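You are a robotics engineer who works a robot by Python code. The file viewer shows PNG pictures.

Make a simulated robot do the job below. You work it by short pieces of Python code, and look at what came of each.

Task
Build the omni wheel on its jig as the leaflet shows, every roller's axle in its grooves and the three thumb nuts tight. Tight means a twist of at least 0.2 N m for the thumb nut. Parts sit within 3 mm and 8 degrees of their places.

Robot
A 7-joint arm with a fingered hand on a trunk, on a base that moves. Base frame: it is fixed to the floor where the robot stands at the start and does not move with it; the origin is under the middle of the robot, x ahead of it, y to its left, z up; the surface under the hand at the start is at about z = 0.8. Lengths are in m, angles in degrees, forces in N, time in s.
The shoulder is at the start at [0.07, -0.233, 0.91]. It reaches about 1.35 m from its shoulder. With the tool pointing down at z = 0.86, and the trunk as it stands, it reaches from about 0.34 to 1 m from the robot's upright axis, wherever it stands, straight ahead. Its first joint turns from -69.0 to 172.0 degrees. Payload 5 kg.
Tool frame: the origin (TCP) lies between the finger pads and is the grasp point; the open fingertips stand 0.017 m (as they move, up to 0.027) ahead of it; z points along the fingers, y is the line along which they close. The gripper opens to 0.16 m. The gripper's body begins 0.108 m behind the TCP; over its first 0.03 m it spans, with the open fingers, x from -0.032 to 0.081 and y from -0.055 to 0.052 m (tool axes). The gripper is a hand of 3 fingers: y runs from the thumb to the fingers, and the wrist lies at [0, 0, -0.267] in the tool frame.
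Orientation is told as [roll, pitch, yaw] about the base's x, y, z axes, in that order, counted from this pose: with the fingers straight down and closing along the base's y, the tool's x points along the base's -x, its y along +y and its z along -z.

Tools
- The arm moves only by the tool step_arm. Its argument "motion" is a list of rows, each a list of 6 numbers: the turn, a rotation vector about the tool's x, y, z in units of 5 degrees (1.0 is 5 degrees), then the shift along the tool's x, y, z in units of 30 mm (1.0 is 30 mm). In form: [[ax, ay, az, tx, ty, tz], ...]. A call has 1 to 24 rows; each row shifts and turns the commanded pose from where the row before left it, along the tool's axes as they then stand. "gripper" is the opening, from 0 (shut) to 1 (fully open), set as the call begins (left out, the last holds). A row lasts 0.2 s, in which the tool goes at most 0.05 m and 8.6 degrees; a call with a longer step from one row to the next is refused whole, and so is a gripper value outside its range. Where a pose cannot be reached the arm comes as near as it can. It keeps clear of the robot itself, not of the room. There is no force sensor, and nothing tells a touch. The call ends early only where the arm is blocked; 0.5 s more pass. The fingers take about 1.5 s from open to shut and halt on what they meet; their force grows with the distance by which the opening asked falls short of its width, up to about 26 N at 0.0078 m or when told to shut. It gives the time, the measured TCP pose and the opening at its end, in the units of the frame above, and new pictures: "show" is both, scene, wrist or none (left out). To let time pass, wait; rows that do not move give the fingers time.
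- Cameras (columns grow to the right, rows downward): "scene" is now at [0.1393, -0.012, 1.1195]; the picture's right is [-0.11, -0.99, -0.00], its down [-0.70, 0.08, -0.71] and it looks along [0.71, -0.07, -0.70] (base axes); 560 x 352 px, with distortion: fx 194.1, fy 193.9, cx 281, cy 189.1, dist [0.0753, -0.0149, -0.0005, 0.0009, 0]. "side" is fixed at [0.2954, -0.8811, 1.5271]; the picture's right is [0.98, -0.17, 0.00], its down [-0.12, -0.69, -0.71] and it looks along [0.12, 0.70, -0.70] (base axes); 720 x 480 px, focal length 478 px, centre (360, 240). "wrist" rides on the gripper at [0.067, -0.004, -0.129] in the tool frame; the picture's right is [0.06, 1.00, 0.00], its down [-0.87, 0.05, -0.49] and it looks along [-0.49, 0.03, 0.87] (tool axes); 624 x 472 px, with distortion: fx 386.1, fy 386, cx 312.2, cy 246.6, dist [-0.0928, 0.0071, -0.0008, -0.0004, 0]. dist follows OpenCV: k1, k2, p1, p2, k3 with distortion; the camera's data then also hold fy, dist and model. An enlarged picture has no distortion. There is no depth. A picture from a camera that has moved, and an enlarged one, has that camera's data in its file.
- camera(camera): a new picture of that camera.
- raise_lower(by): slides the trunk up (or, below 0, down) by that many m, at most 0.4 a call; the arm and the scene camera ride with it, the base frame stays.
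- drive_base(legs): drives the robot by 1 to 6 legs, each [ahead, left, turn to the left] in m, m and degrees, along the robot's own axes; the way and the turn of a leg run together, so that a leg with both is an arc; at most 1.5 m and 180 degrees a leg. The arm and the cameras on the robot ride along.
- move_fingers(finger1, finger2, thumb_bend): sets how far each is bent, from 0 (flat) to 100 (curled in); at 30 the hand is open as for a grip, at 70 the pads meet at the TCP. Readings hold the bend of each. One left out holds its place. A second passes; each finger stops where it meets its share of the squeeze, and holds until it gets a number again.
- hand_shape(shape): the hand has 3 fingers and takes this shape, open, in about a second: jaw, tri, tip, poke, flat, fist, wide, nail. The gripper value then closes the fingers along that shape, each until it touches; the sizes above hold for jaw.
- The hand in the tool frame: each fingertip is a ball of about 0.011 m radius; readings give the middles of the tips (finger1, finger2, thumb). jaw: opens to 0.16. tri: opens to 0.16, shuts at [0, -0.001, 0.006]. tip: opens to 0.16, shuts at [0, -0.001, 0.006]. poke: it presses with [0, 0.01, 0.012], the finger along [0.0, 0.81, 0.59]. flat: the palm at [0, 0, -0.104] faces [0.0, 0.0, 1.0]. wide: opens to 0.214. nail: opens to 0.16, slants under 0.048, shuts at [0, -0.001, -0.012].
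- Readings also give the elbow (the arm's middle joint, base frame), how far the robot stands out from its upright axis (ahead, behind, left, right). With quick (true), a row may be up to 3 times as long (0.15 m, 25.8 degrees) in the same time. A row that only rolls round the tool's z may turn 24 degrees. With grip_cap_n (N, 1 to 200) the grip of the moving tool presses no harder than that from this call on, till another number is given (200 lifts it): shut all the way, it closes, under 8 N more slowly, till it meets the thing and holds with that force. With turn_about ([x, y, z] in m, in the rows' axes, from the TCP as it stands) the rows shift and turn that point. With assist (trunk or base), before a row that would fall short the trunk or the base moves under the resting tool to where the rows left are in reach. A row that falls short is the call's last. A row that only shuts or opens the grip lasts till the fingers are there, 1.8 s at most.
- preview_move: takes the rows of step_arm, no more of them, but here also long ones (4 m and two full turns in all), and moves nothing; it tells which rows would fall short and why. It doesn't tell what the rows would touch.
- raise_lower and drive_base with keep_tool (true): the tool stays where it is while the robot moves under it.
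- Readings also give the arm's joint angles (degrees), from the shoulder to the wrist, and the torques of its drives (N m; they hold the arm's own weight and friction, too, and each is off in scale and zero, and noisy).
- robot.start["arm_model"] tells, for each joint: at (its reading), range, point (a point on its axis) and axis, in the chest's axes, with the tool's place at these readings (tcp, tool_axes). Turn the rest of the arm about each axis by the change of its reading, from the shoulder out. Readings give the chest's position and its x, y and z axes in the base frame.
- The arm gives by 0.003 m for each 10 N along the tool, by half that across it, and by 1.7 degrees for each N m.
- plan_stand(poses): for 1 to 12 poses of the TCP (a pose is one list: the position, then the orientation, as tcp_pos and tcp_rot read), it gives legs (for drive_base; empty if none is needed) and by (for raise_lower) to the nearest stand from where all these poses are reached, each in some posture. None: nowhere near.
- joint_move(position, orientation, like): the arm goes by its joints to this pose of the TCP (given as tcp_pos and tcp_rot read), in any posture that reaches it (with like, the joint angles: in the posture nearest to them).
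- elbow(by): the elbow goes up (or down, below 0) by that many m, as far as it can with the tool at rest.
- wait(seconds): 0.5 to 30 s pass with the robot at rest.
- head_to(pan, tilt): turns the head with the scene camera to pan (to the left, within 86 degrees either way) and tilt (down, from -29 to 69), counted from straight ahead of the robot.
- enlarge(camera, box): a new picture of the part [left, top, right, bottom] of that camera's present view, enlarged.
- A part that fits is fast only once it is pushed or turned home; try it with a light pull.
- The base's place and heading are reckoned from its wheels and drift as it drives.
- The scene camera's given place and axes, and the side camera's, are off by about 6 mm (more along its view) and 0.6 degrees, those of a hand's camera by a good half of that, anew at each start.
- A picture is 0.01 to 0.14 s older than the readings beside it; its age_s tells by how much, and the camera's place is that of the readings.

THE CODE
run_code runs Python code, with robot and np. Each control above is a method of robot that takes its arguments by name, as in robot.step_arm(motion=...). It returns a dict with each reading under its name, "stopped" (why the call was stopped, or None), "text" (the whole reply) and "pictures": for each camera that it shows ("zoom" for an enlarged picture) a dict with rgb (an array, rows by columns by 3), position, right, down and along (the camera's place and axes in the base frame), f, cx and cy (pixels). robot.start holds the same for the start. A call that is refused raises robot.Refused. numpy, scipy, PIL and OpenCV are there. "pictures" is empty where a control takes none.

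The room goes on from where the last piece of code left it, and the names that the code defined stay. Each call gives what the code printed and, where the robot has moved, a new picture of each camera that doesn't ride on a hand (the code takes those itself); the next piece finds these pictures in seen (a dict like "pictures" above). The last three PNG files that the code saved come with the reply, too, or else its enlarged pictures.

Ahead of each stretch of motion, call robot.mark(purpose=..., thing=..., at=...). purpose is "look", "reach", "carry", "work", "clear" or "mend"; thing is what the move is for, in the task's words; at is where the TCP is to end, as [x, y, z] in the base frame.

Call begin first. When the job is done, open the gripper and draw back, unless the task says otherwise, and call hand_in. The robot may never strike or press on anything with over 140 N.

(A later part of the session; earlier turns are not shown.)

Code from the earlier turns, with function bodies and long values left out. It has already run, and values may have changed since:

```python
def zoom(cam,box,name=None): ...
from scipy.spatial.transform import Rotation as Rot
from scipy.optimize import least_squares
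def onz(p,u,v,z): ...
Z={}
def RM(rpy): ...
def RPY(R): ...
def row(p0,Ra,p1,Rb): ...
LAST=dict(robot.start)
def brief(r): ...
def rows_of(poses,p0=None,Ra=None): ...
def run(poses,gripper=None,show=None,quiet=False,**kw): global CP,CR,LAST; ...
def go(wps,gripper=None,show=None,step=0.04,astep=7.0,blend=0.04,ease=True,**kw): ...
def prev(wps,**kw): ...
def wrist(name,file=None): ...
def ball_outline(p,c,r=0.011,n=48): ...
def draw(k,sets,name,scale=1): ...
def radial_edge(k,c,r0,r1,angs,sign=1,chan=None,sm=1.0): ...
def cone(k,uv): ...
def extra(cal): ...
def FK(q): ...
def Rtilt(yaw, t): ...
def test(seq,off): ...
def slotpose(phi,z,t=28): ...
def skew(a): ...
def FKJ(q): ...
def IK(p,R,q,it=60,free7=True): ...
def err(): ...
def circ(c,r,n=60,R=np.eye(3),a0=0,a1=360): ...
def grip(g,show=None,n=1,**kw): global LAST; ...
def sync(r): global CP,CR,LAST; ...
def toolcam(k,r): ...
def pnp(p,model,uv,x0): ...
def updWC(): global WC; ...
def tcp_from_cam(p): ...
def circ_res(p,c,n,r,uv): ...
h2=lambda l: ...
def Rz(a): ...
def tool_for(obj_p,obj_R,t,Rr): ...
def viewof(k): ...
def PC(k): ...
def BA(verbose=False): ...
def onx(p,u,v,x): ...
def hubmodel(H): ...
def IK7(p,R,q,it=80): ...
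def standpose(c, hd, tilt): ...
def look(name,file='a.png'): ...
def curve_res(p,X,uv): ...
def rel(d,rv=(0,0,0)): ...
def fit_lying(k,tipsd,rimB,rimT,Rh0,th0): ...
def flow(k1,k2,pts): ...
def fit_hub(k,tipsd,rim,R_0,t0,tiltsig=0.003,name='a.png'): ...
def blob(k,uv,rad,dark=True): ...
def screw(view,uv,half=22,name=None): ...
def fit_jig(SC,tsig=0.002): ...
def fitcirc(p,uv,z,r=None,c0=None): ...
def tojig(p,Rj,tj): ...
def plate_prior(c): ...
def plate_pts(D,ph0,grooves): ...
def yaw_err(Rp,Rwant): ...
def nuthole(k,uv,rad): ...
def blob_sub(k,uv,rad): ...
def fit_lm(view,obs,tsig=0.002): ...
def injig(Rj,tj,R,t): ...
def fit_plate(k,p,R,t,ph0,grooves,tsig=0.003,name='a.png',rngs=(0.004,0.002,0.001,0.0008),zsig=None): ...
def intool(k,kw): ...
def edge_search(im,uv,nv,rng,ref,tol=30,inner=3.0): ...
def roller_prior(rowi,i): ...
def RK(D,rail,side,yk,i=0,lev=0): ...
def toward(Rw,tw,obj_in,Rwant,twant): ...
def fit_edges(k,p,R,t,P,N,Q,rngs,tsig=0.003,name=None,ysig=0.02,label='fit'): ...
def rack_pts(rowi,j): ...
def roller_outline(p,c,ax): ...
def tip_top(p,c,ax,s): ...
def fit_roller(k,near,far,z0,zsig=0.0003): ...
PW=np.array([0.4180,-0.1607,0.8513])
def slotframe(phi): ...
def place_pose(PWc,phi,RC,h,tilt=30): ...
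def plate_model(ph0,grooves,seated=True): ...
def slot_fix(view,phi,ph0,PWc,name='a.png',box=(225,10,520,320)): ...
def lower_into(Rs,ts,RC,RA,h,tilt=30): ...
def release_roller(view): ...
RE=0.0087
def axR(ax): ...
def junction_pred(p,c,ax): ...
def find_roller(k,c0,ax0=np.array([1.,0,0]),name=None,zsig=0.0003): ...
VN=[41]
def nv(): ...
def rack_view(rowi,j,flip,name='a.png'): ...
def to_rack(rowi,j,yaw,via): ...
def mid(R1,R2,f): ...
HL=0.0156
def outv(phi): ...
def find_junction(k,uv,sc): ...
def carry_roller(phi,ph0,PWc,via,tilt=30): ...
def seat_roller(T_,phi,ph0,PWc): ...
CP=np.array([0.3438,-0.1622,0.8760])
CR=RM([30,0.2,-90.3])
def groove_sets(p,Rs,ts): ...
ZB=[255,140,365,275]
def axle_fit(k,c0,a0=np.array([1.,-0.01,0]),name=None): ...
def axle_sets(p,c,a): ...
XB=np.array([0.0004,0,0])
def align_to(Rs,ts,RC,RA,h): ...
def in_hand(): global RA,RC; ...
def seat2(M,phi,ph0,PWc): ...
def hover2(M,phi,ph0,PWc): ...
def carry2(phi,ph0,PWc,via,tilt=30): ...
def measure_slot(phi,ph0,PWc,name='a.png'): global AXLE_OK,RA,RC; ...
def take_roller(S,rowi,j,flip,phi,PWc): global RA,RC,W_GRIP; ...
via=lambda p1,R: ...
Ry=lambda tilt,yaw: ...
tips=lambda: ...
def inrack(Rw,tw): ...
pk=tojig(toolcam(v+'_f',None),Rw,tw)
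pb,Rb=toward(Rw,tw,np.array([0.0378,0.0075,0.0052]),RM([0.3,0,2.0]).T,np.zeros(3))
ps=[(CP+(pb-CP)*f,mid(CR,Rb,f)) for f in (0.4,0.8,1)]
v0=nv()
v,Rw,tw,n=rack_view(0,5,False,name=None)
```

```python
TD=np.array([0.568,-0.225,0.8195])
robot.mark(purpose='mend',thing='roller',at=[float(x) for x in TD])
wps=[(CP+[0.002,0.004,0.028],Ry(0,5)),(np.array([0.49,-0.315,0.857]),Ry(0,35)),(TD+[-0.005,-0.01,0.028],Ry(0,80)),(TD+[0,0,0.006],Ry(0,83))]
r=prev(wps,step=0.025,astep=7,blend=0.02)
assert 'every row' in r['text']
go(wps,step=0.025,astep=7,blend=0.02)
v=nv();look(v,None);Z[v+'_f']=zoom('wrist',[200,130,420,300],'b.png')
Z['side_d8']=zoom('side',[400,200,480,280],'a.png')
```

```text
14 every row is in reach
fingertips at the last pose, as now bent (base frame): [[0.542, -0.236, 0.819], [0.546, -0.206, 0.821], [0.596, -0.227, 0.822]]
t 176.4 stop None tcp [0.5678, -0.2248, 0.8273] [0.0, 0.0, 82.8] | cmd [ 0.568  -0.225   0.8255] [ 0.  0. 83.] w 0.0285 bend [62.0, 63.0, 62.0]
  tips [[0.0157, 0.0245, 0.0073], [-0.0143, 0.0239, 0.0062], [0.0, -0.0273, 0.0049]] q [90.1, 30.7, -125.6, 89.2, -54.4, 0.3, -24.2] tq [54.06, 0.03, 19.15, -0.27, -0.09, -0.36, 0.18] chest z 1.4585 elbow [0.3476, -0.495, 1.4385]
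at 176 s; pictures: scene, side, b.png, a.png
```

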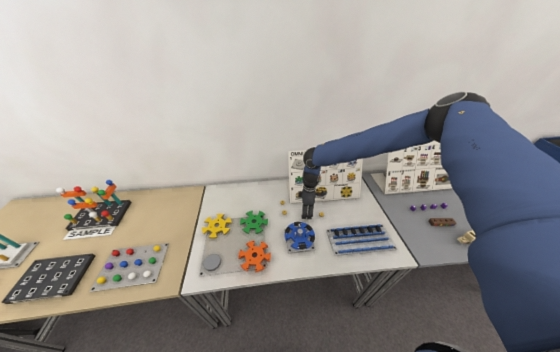

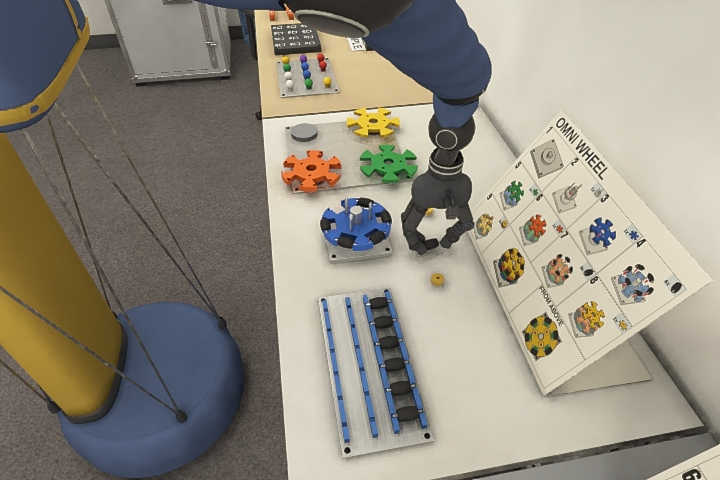

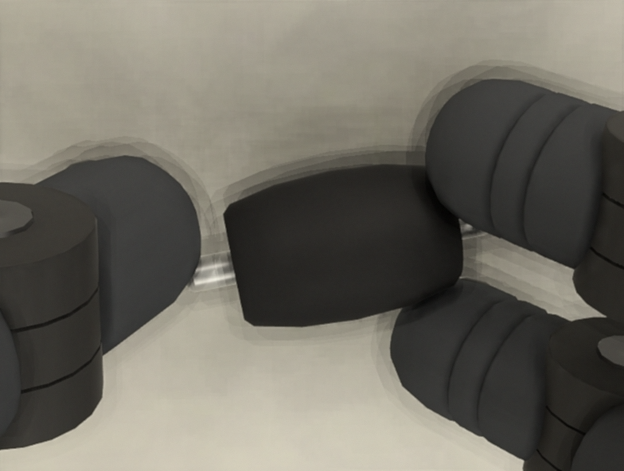

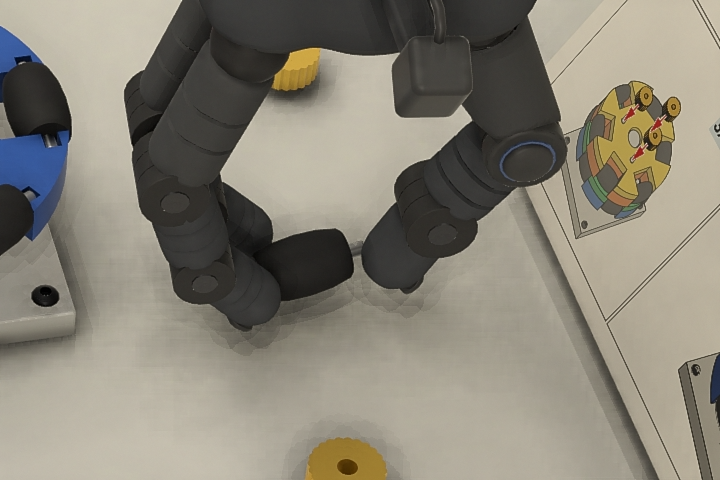

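```python
go([(CP+[0,0,-0.0072],CR)],step=0.003)
r=grip(0.040/0.16,n=3)
v=nv();look(v,None);Z[v+'_f']=zoom('wrist',[200,130,420,300],'b.png')
Z['side_d9']=zoom('side',[400,210,470,280],'a.png')
```

```text
t 177.3 stop None tcp [0.5678, -0.2234, 0.8201] [0.0, -0.2, 83.3] | cmd [ 0.568  -0.225   0.8183] [ 0.  0. 83.] w 0.0284 bend [62.0, 63.0, 62.0]
  tips [[0.0157, 0.0245, 0.0073], [-0.0143, 0.0239, 0.0062], [0.0, -0.0273, 0.0049]] q [89.6, 30.5, -125.7, 88.6, -54.0, 0.2, -24.9] tq [50.59, -1.56, 17.71, -1.75, 0.12, -0.34, -0.07] chest z 1.4585 elbow [0.3483, -0.4931, 1.4347]
t 178.7 stop None tcp [0.5679, -0.2233, 0.8199] [0.0, -0.2, 83.3] | cmd [ 0.568  -0.225   0.8183] [ 0.  0. 83.] w 0.039 bend [60.0, 60.0, 60.0]
  tips [[0.0157, 0.0313, 0.0066], [-0.0154, 0.0311, 0.0052], [0.0001, -0.0324, 0.0053]] q [89.6, 30.5, -125.7, 88.6, -54.0, 0.2, -24.9] tq [53.39, 0.5, 17.93, -0.42, 0.04, -0.34, -0.05] chest z 1.4585 elbow [0.3483, -0.4931, 1.4347]
at 179 s; pictures: scene, side, b.png, a.png
```

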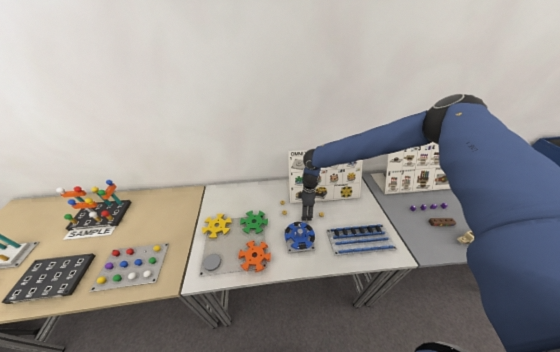

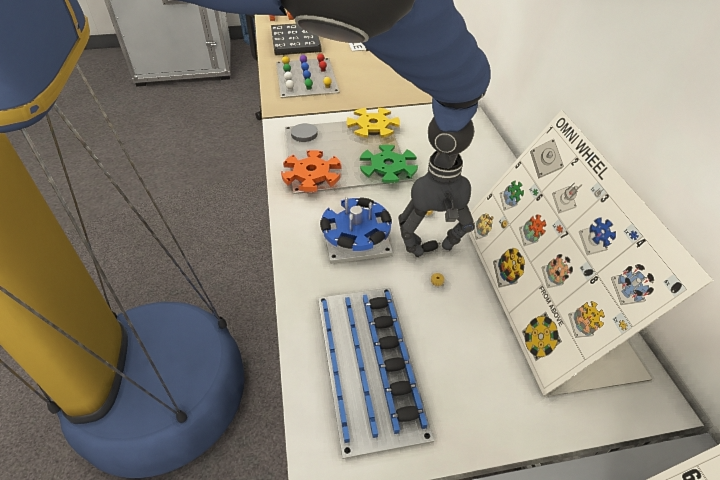

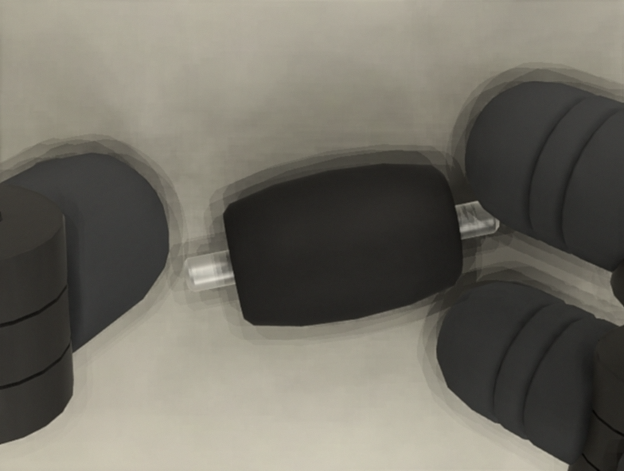

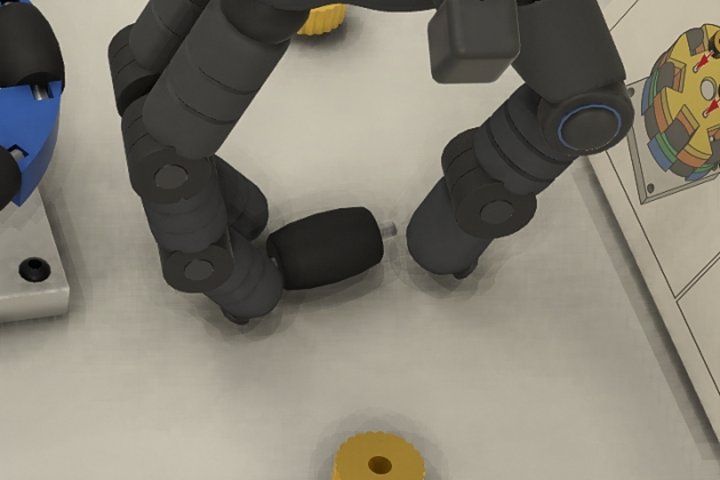

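```python
p=toolcam(v+'_f',None)
for z in (0.006,0.007,0.008):
    a,b=onz(p,187,273,z),onz(p,498,216,z);print(z,a,b,np.linalg.norm(a-b))
a,b=onz(p,187,273,0.0073),onz(p,498,216,0.0073)
tp,tR=tcp_from_cam(Z[v]);print(tp,RPY(tR))
cw=CP+CR@((a+b)/2);aw=CR@(b-a);yawr=np.degrees(np.arctan2(aw[1],aw[0]))%360;print(cw,yawr)
GR2=np.array([0.0002,0.0008,0.0112])
Rg=RM([0,0,yawr]);pg=cw-Rg@GR2;print(pg)
p1,R1_=place_pose(PW,120,GR2,0.016,35);print(p1,RPY(R1_))
print(test([(CP+[0,0,0.03],CR),(pg+[0,0,0.03],Rg),(pg,Rg),(pg+[-0.03,0.01,0.11],mid(Rg,R1_,0.2)),(p1+[0,0,0.05],R1_),(p1-[0,0,0.018],R1_)],np.zeros(3)))
```

```text
0.006 [-0.0059 -0.0168  0.006 ] [0.0059 0.0268 0.006 ] 0.04510191057165655
0.007 [-0.0065 -0.0169  0.007 ] [0.0054 0.027  0.007 ] 0.04543410571144084
0.008 [-0.007 -0.017  0.008] [0.005  0.0272 0.008 ] 0.045766300851225135
[ 0.5682 -0.2234  0.8198] [ 0.0358 -0.2572 83.3533]
[ 0.5631 -0.2237  0.811 ] 188.17302465300705
[ 0.5627 -0.223   0.8222]
[ 0.382  -0.0995  0.876 ] [  35.        0.     -149.7006]
every row is in reach
at 179 s; pictures: scene, side
```

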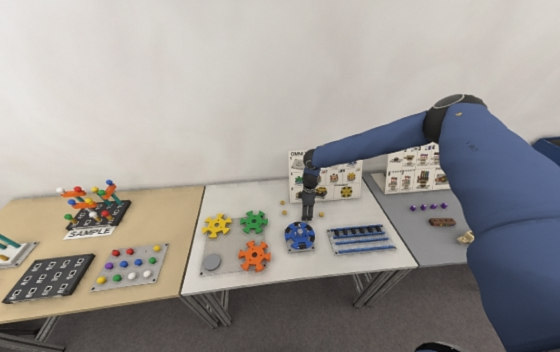

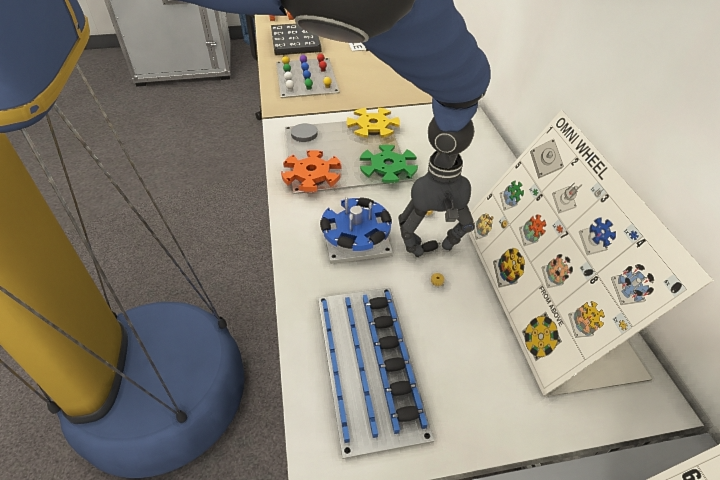

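```python
robot.mark(purpose='mend',thing='roller',at=[float(x) for x in pg])
p0=CP+CR@[-0.001,0.0015,0]
go([(p0+[0,0,0.004],CR),(p0+[0,0,0.031],mid(CR,Rg,0.04)),(pg+[0,0,0.03],mid(CR,Rg,0.97)),(pg+[0,0,0.014],Rg)],step=0.015,astep=8.3,blend=0.004)
v=nv();look(v,None);Z[v+'_f']=zoom('wrist',ZB,'b.png')
Z['side_d10']=zoom('side',[400,205,470,275],'a.png')
```

```text
t 182.4 stop None tcp [0.5638, -0.2213, 0.8366] [-0.3, -0.1, -171.8] | cmd [ 0.5627 -0.223   0.8362] [   0.     0.  -171.8] w 0.0387 bend [60.0, 60.0, 60.0]
  tips [[0.0157, 0.0313, 0.0066], [-0.0154, 0.0311, 0.0052], [0.0001, -0.0324, 0.0053]] q [91.1, 31.1, -125.5, 90.7, -54.9, 0.5, -128.8] tq [51.98, -0.45, 18.91, -1.15, -0.12, -0.46, -0.16] chest z 1.4573 elbow [0.3443, -0.4972, 1.4469]
at 182 s; pictures: scene, side, b.png, a.png
```

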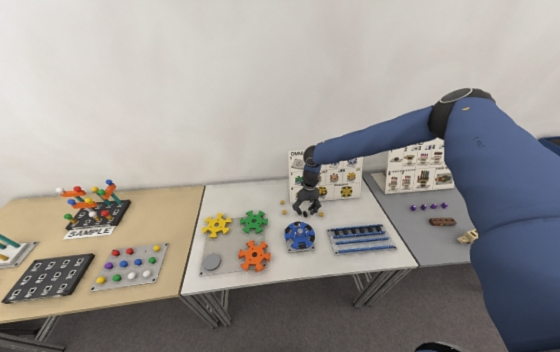

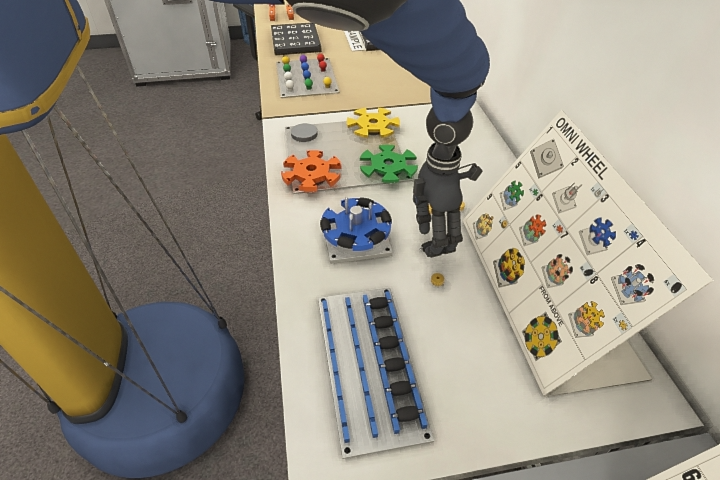

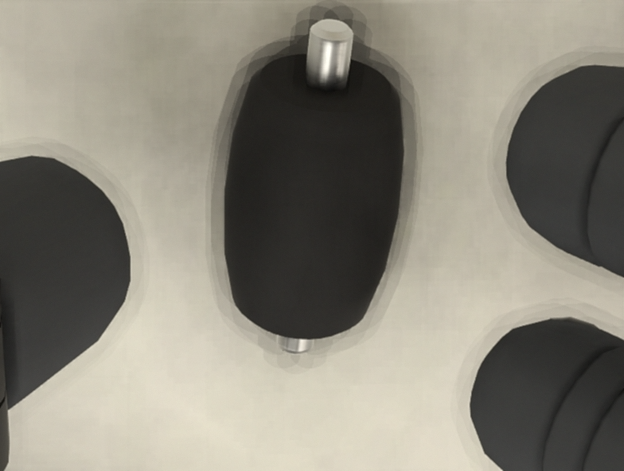

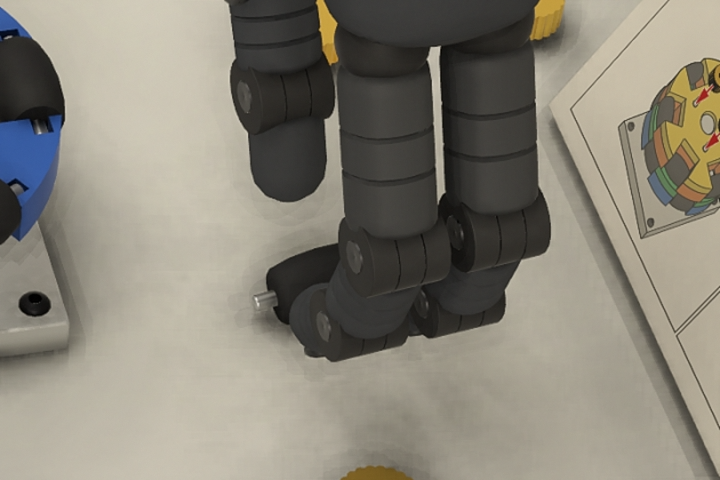

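```python
tp,tR=tcp_from_cam(Z[v]);print(tp)
c,a=fit_roller(v+'_f',(331,19),(295,352),tp[2]-0.8125,0.0005)
assert abs(c[0])<0.004 and abs(c[1])<0.004 and abs(a[1])<0.06
dR=Rz(np.degrees(a[1]));pg=CP+CR@(c-dR@GR2);Rg=CR@dR
go([(pg,Rg)],step=0.007)
v=nv();look(v,None);Z[v+'_f']=zoom('wrist',ZB,'a.png')
```

```text
[ 0.5628 -0.2221  0.8369]
roller [-0.0003  0.0009  0.0279] yaw 2.87 res [ 0.6 -5.5 -0.6  7.1  6.9 -3.8]
t 183.4 stop None tcp [0.5622, -0.2227, 0.8201] [-0.4, -0.1, -174.4] | cmd [ 0.5623 -0.2231  0.8195] [   0.     0.  -174.7] w 0.0387 bend [60.0, 60.0, 60.0]
  tips [[0.0157, 0.0313, 0.0066], [-0.0154, 0.0311, 0.0052], [0.0001, -0.0324, 0.0053]] q [89.6, 30.9, -125.2, 89.6, -54.3, -0.4, -126.8] tq [52.81, -0.39, 19.12, 0.5, 0.21, -0.65, -0.16] chest z 1.4573 elbow [0.3466, -0.4957, 1.4307]
at 183 s; pictures: scene, side, a.png
```

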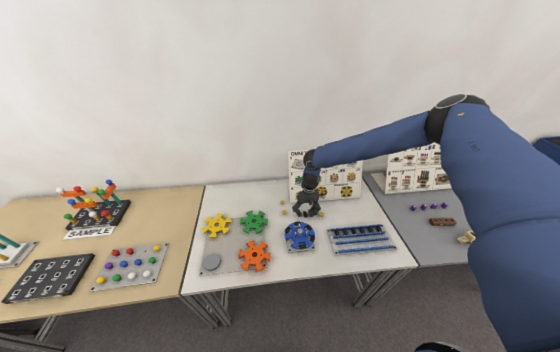

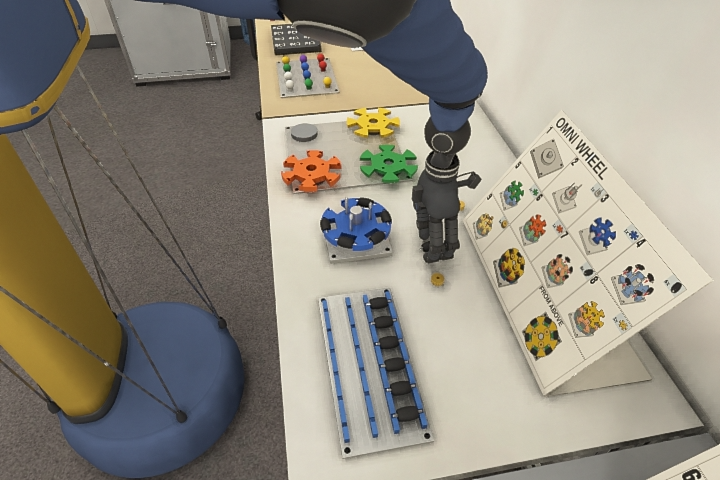

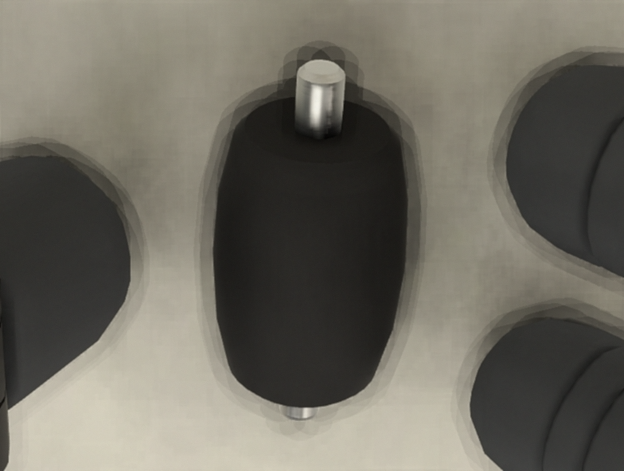

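```python
print(HL,RE)
def fit_roller2(k,near,far,z0,zsig=0.0003,psig=0.3):
    p=toolcam(k,None)
    def f(x):
        ax=np.array([1,x[3],x[4]]);ax/=np.linalg.norm(ax);return np.r_[tip_top(p,x[:3],ax,1)-near,tip_top(p,x[:3],ax,-1)-far,(x[2]-z0)/zsig,x[4]/psig]
    s=least_squares(f,[0,0.001,z0,0,0],x_scale=0.001);print('roller',s.x[:3],'yaw',np.degrees(s.x[3]).round(2),'pitch',np.degrees(s.x[4]).round(2),'res',s.fun.round(1))
    return s.x[:3],np.array([1,s.x[3],s.x[4]])
fit_roller2('w%d_f'%(VN[0]-1),(331,19),(295,352),0.0244)
tp,tR=tcp_from_cam(Z[v]);print(tp)
c,a=fit_roller2(v+'_f',(321,60),(299,419),tp[2]-0.8125)
draw(v+'_f',[axle_sets(toolcam(v+'_f',None),c,a)],'a.png',1.3)
Z['side_d11']=zoom('side',[405,220,460,275],'b.png')
Z['scene_d11']=zoom('scene',[295,190,330,225],'c.png')
```

```text
0.0156 0.0087
roller [0.0009 0.0008 0.0244] yaw 2.63 pitch -9.22 res [ 0.  -0.  -0.   0.   0.  -0.5]
[ 0.5613 -0.2218  0.8199]
roller [0.0012 0.0005 0.0074] yaw -0.04 pitch -8.81 res [ 0.  -0.  -0.   0.   0.  -0.5]
at 183 s; pictures: a.png, b.png, c.png
```

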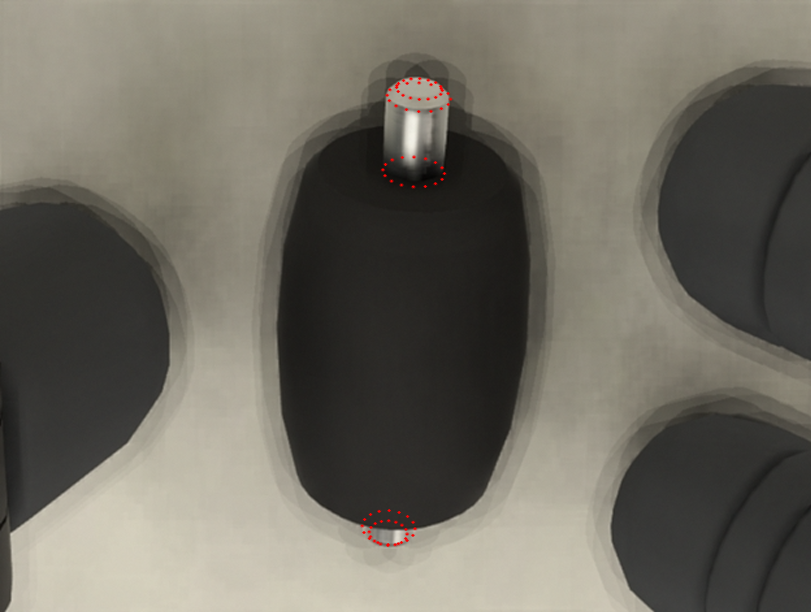

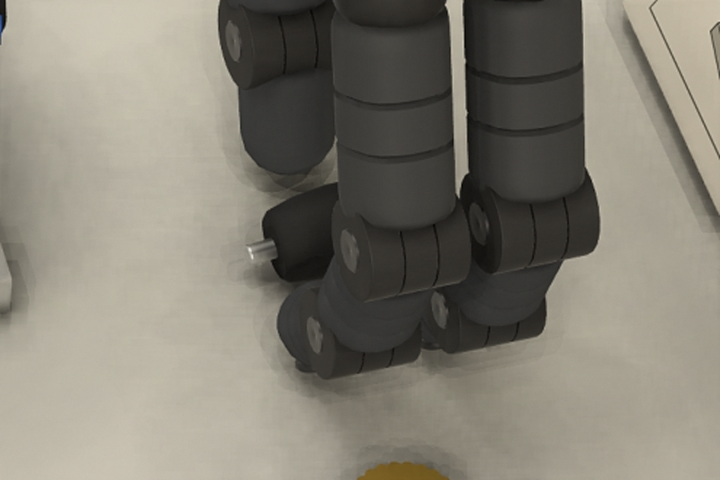

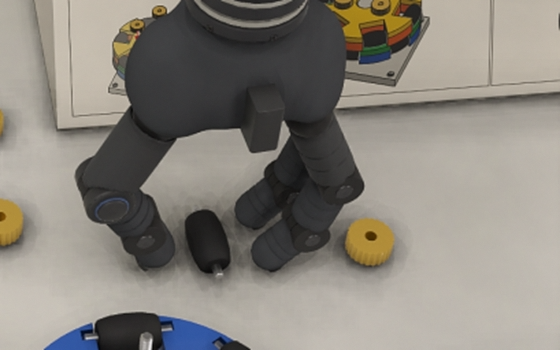

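```python
an=a/np.linalg.norm(a);w=np.cross([1,0,0],an);dR=Rot.from_rotvec(w/np.linalg.norm(w)*np.arcsin(np.linalg.norm(w))).as_matrix()
pg=CP+CR@(c-dR@GR2);Rg=CR@dR;print(pg,RPY(Rg))
go([(pg,Rg)],step=0.004,astep=4,gripper=0.031/0.16)
v=nv();look(v,None);Z[v+'_f']=zoom('wrist',ZB,'a.png');print(tcp_from_cam(Z[v])[0])
r=grip(0,grip_cap_n=5)
v=nv();look(v,None);Z[v+'_f']=zoom('wrist',ZB,'b.png');print(tcp_from_cam(Z[v])[0])
```

```text
[ 0.5616 -0.2229  0.8231] [   0.0028    8.7433 -174.6606]
t 184.7 stop None tcp [0.5625, -0.2223, 0.8244] [-0.2, 8.7, -174.3] | cmd [ 0.5616 -0.2229  0.8231] [   0.     8.7 -174.7] w 0.0293 bend [62.0, 62.0, 63.0]
  tips [[0.0148, 0.0264, 0.006], [-0.0147, 0.0259, 0.0062], [-0.0005, -0.0253, 0.0045]] q [88.2, 34.7, -123.4, 95.6, -50.5, -11.9, -126.6] tq [50.79, 0.11, 19.83, 0.68, 0.2, -0.47, 0.1] chest z 1.4613 elbow [0.3282, -0.5266, 1.43]
[ 0.5625 -0.2219  0.8234]
t 186.1 stop None tcp [0.5624, -0.2224, 0.8247] [-0.2, 8.7, -174.4] | cmd [ 0.5616 -0.2229  0.8231] [   0.     8.7 -174.7] w 0.0131 bend [67.0, 66.0, 67.0]
  tips [[0.0152, 0.0172, 0.0057], [-0.015, 0.0176, 0.0074], [-0.0001, -0.0184, 0.0052]] q [88.2, 34.8, -123.4, 95.6, -50.5, -11.9, -126.5] tq [50.5, 0.17, 18.66, 3.19, 0.25, -0.49, -0.02] chest z 1.4613 elbow [0.3282, -0.5266, 1.43]
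[ 0.5624 -0.2219  0.8237]
at 186 s; pictures: scene, side, a.png, b.png
```

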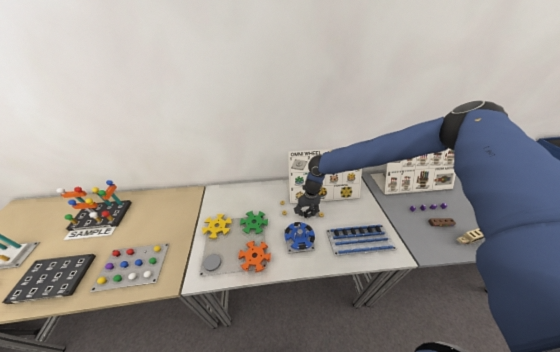

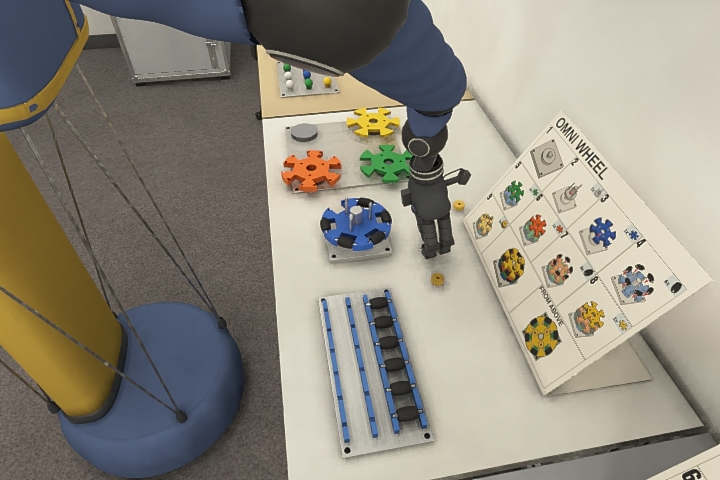

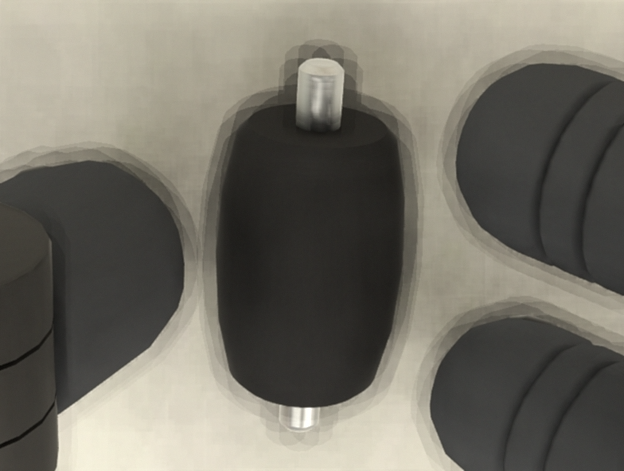

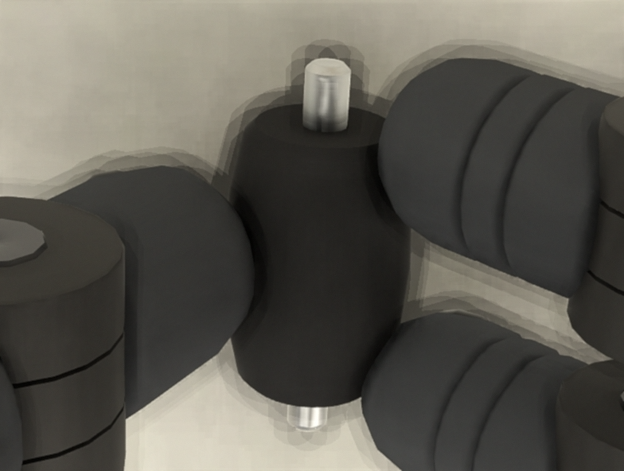

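```python
c,a=fit_roller2(v+'_f',(328,58),(307,430),0.0113)
RC,RA=c.copy(),a.copy();print(axle_fit(v+'_f',c+XB,a))
RA[2]=0
robot.mark(purpose='carry',thing='roller',at=[float(x) for x in place_pose(PW,120,RC,-0.0015,35)[0]])
via=lambda p1,R:[(CP+[-0.002,0.002,0.065],mid(CR,R,0.1)),(np.array([0.49,-0.155,0.932]),mid(CR,R,0.5)),(p1+[0.004,0.002,0.052],mid(CR,R,0.95))]
p1,R1_=place_pose(PW,120,RC,0.016,35)
r=prev(via(p1,R1_)+[(p1,R1_)],step=0.03,astep=8,blend=0.03);assert 'every row' in r['text'] and abs(a[2])<0.05
go(via(p1,R1_)+[(p1,R1_)],step=0.03,astep=8,blend=0.03)
assert LAST['grip_width']>0.007
M=measure_slot(120,0,PW,name='b.png')
Z['side_d12']=zoom('side',[310,170,370,230],'a.png')
```

```text
roller [-0.0007  0.0015  0.0113] yaw -0.34 pitch -0.63 res [ 0. -0. -0.  0.  0. -0.]
axle [-0.0002  0.0014  0.0113] yaw -0.51 q 7.1 3.3
(array([-0.0002,  0.0014,  0.0113]), array([ 1.   , -0.009,  0.   ]))
12 every row is in reach
fingertips at the last pose, as now bent (base frame): [[0.404, -0.105, 0.881], [0.379, -0.122, 0.881], [0.376, -0.088, 0.862]]
t 189.0 stop None tcp [0.3827, -0.0985, 0.876] [35.1, 0.5, -149.4] | cmd [ 0.3825 -0.0985  0.8757] [  35.     0.  -149.7] w 0.0129 bend [67.0, 66.0, 67.0]
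  tips [[0.0152, 0.0172, 0.0057], [-0.015, 0.0176, 0.0074], [-0.0001, -0.0184, 0.0052]] q [96.6, -5.0, -139.6, 112.3, -76.2, -15.5, -92.7] tq [46.3, 1.85, 13.01, 2.76, -2.21, -0.58, -0.12] chest z 1.4622 elbow [0.4022, -0.1636, 1.499]
plate n 108 inl 99 mad 0.22 t [-0.0023  0.045   0.0617] rot [-0.04  0.1   0.62]
plate world [ 0.4169 -0.1614  0.8517]
axle [-0.0001  0.0011  0.0113] yaw -0.76 q 6.8 6.0
roller in slot [-0.002  -0.001   0.0161] axis [-1.0001 -0.005   0.0007] plate tilt 0.11
at 189 s; pictures: scene, side, b.png, a.png
```

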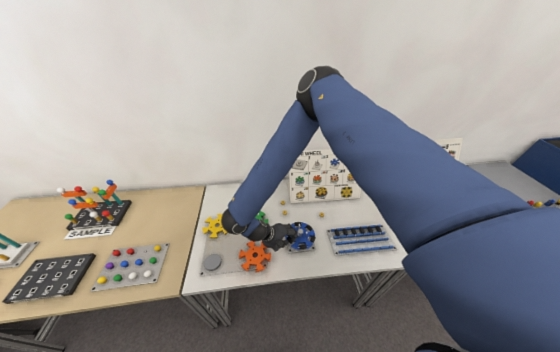

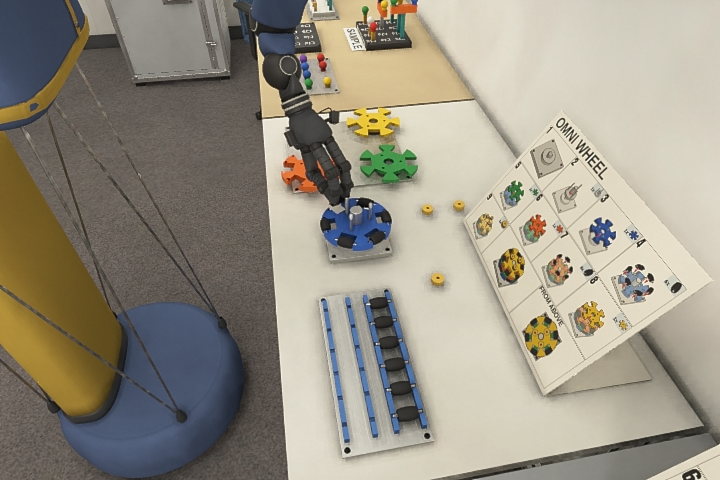

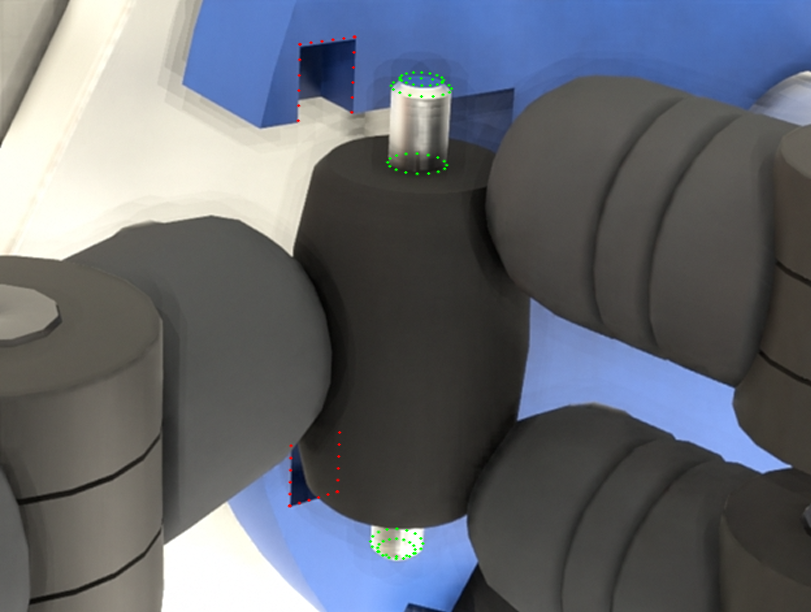

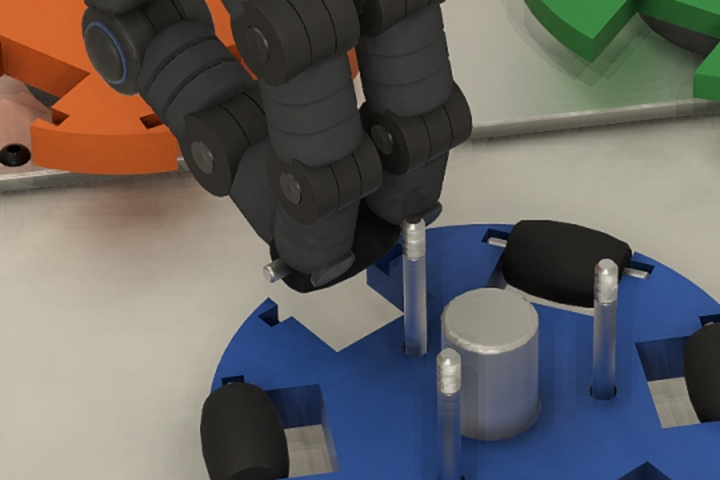

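```python
M=hover2(M,120,0,PW)
```

```text
plate n 98 inl 92 mad 0.2 t [-0.0002  0.0507  0.0524] rot [-0.04  0.11  0.77]
plate world [ 0.4175 -0.162   0.8529]
axle [-0.0001  0.0007  0.0113] yaw -0.43 q 5.4 6.1
roller in slot [-0.0002 -0.0006  0.0051] axis [-1.      0.002   0.0047] plate tilt 0.12
at 190 s; pictures: scene, side, b.png
```

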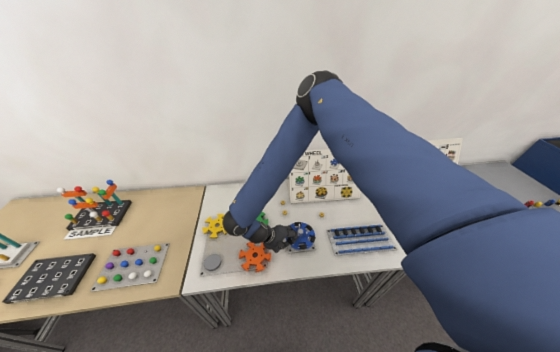

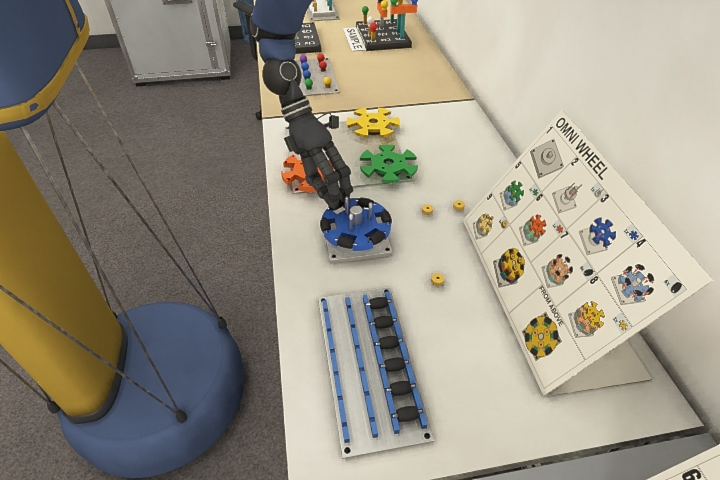

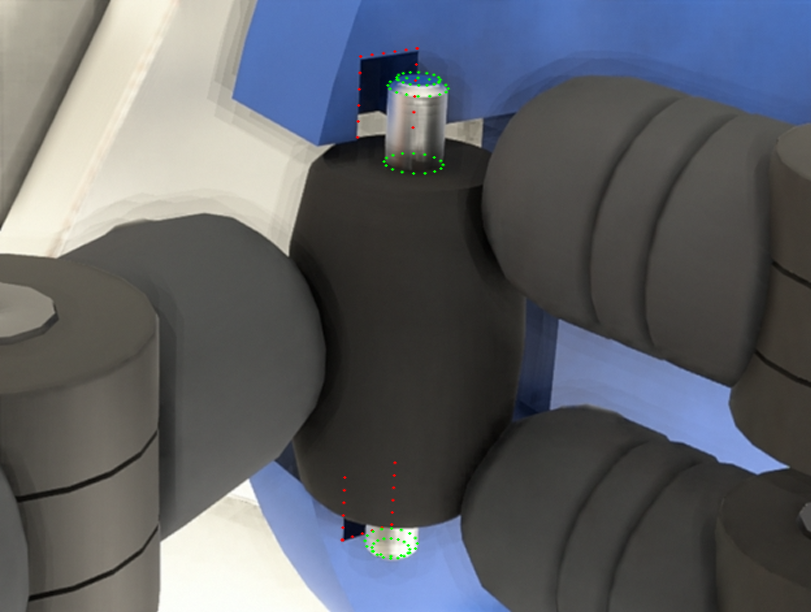

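```python
RC=RC+[0,-0.0001,0.0002]
M,ok=seat2(M,120,0,PW)
if ok: release_roller(nv())
Z['side_d13']=zoom('side',[310,180,400,270],'b.png')
```

```text
plate n 96 inl 89 mad 0.21 t [0.0001 0.0543 0.047 ] rot [-0.03  0.13  0.82]
plate world [ 0.4173 -0.1621  0.8506]
roller in slot [ 0.     -0.0004 -0.0016] axis [-1.      0.0033 -0.0077] plate tilt 0.14
seated True
t 193.8 stop None tcp [0.3792, -0.0954, 0.889] [34.9, -0.3, -149.4] | cmd [ 0.3788 -0.0967  0.8875] [  35.    -0.3 -149.9] w 0.0224 bend [64.0, 64.0, 64.0]
  tips [[0.015, 0.0223, 0.0057], [-0.0147, 0.0221, 0.0062], [0.0, -0.024, 0.0049]] q [98.1, -5.1, -138.8, 113.5, -76.4, -13.8, -92.7] tq [44.57, 0.65, 11.66, 1.19, -2.13, -0.41, 0.04] chest z 1.4574 elbow [0.4031, -0.1577, 1.5078]
at 194 s; pictures: scene, side, a.png, c.png, b.png
```

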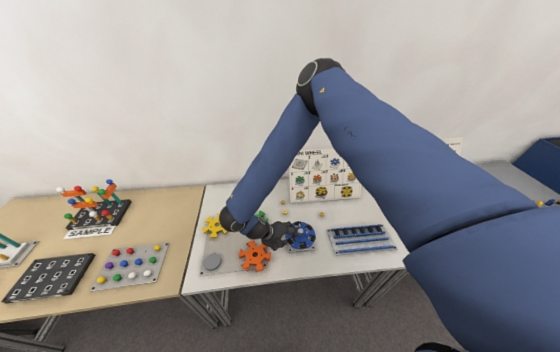

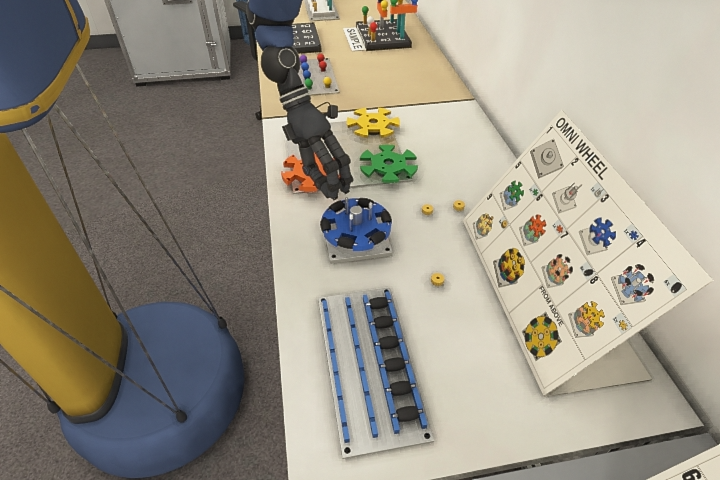

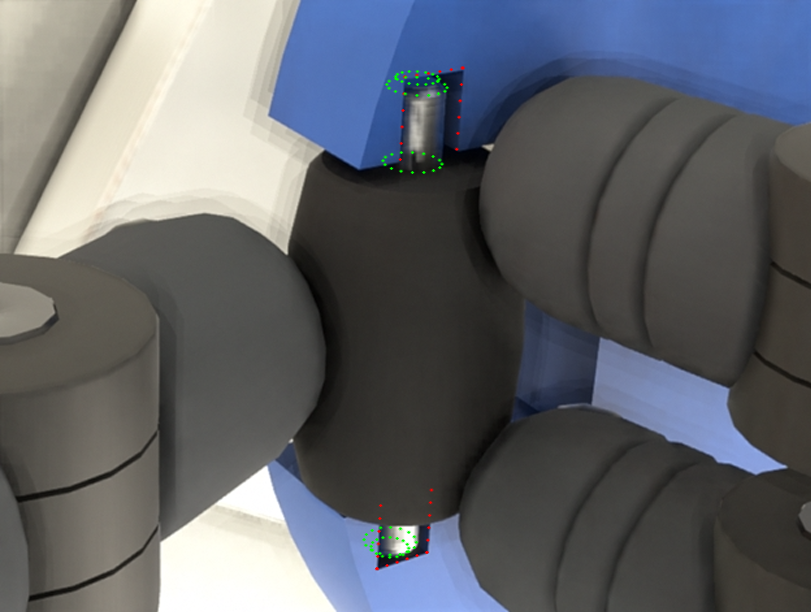

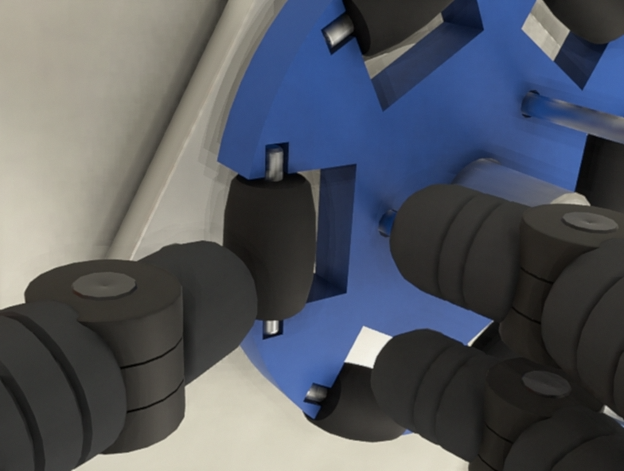

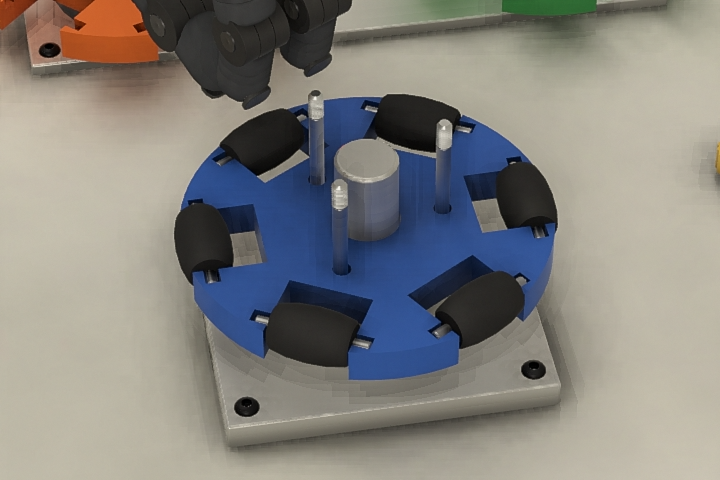

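```python
def to_plate(c,k60,thick,ph0,grooves,via):
    """hover over plate c with the hand's y on a pair of spokes; returns the plate's pose in the tool"""
    P0,a=plate_prior(c);yaw=a-ph0+60*k60;Rg=RM([0,0,yaw]);pg=P0+[0,0,-thick/2+0.0055+0.0005]
    wps=via(pg,Rg)+[(pg+[0,0,0.05],Rg)]
    r=prev(wps,step=0.045,astep=8,blend=0.05);assert 'every row' in r['text']
    robot.mark(purpose='reach',thing={'g':'green','o':'orange','y':'yellow'}[c]+' plate',at=[float(x) for x in pg])
    go(wps,gripper=1.0,step=0.045,astep=8,blend=0.05)
    return see_plate(P0,Rz(a),ph0,grooves)
def see_plate(P0,Rp,ph0,grooves,name='a.png',box=(20,0,604,440),intool=False,**kw):
    v=nv();look(v,None);k=v+'_pl';Z[k]=zoom('wrist',list(box));tp,tR=tcp_from_cam(Z[v])
    R0_,t0=(Rp,P0) if intool else (tR.T@Rp,tR.T@(P0-tp))
    R,t,_=fit_plate(k,toolcam(k,None),R0_,t0,ph0,grooves,name=name,**kw)
    print('world',tp+tR@t,RPY(tR@R@np.diag([-1,1,-1])),'in tool: up',R[:,2],'x',R[:,0])
    return R,t
Rp,tpl=to_plate('g',3,0.009,0,False,lambda pg,Rg:[(CP+[0.002,0.02,0.04],mid(CR,Rg,0.15)),(pg+[-0.03,-0.03,0.085],mid(CR,Rg,0.9))])
```

```text
9 every row is in reach
fingertips at the last pose, as now bent (base frame): [[0.547, 0.037, 0.876], [0.517, 0.042, 0.876], [0.539, 0.085, 0.878]]
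t 196.1 stop None tcp [0.5349, 0.0602, 0.883] [0.1, 0.0, 171.7] | cmd [0.5358 0.0604 0.881 ] [  0.    0.  171.4] w 0.1599 bend [30.0, 30.0, 30.0]
  tips [[0.015, 0.0908, 0.0076], [-0.0153, 0.0902, 0.007], [0.0005, -0.0918, 0.0047]] q [92.6, 8.1, -122.2, 87.9, -58.4, 3.4, -91.8] tq [55.05, -0.34, 20.18, -1.25, 0.03, -0.35, 0.06] chest z 1.4613 elbow [0.4089, -0.2826, 1.4692]
plate n 216 inl 196 mad 0.11 t [0.0009 0.0018 0.0532] rot [-0.08  0.18 -0.15]
world [0.5353 0.0589 0.8297] [-0.0833  0.1756 -8.7497] in tool: up [ 0.0027  0.0026 -1.    ] x [0.9999 0.0103 0.0027]
at 196 s; pictures: scene, side, a.png
```

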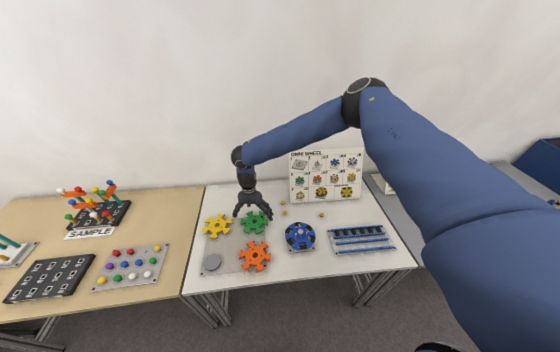

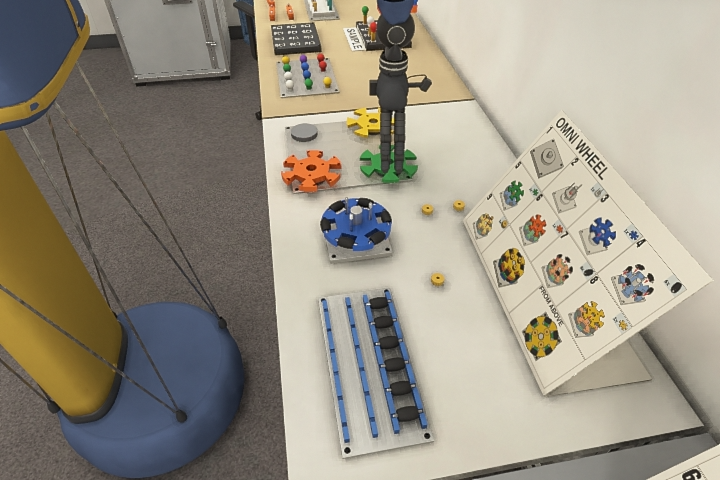

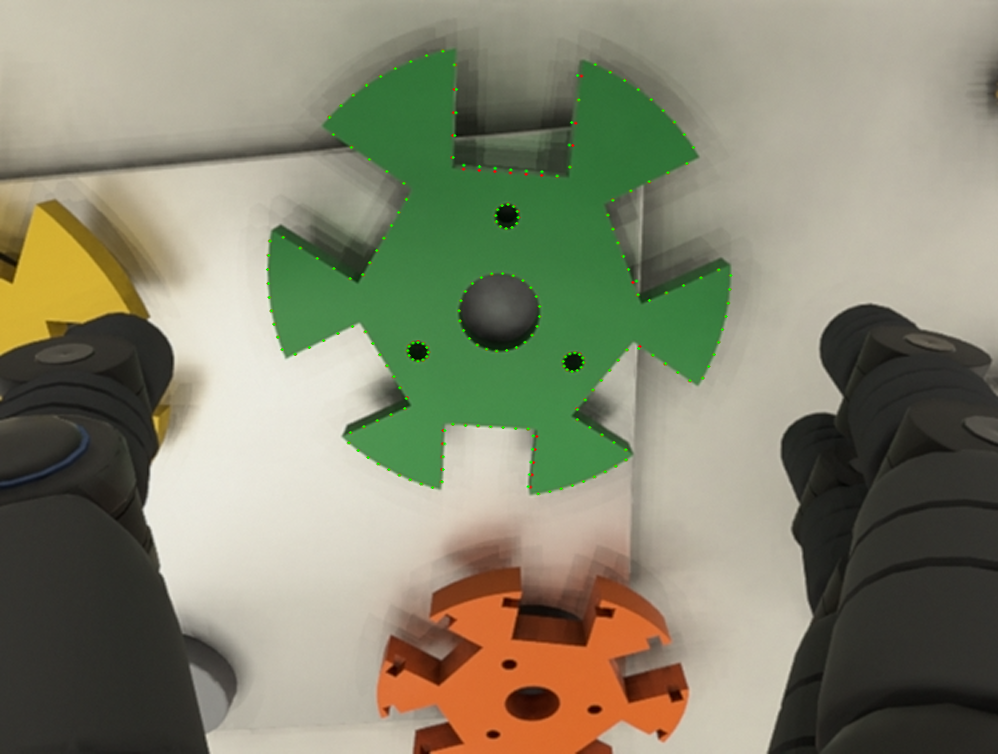

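```python
def snap(R,step=60):
    """the ideal orientation of a plate in the tool next to R"""
    F=np.diag([1.,-1,-1]);a=np.degrees(np.arctan2(*(F@R)[1::-1,0]));return a,F
def want(R,ph0):
    a,F=snap(R);return F@Rz(np.round((a+ph0)/60)*60-ph0)
GP=np.array([0,0.0007,0.0015])
Rw_=want(Rp,0);print(yaw_err(Rp,Rw_))
pg,Rg=toward(Rp,tpl,np.zeros(3),Rw_,GP);print(pg,RPY(Rg))
go([(pg+[0,0,0.02],Rg),(pg,Rg)],step=0.018,blend=0.01)
Rp,tpl=see_plate(GP,Rw_,0,False,intool=True)
```

```text
[ 0.1476 -0.1532  0.5909]
[0.5365 0.0592 0.8293] [ -0.1468  -0.154  170.8107]
t 197.3 stop None tcp [0.5345, 0.0608, 0.8298] [-0.5, -0.2, 171.3] | cmd [0.5365 0.0592 0.8293] [ -0.1  -0.2 170.8] w 0.1599 bend [30.0, 30.0, 30.0]
  tips [[0.015, 0.0908, 0.0076], [-0.0153, 0.0902, 0.007], [0.0005, -0.0918, 0.0047]] q [89.4, 7.1, -124.5, 84.7, -55.0, 2.3, -92.8] tq [55.13, -0.6, 18.86, -0.96, -0.01, -0.34, 0.06] chest z 1.4611 elbow [0.4079, -0.272, 1.4333]
plate n 196 inl 181 mad 0.12 t [0.0006 0.0015 0.001 ] rot [-0.49  0.02 -0.09]
world [0.5362 0.0589 0.8294] [ 0.1089  0.1378 -8.7668] in tool: up [ 0.0004 -0.0085 -1.    ] x [1.     0.0016 0.0004]
at 197 s; pictures: scene, side, a.png
```

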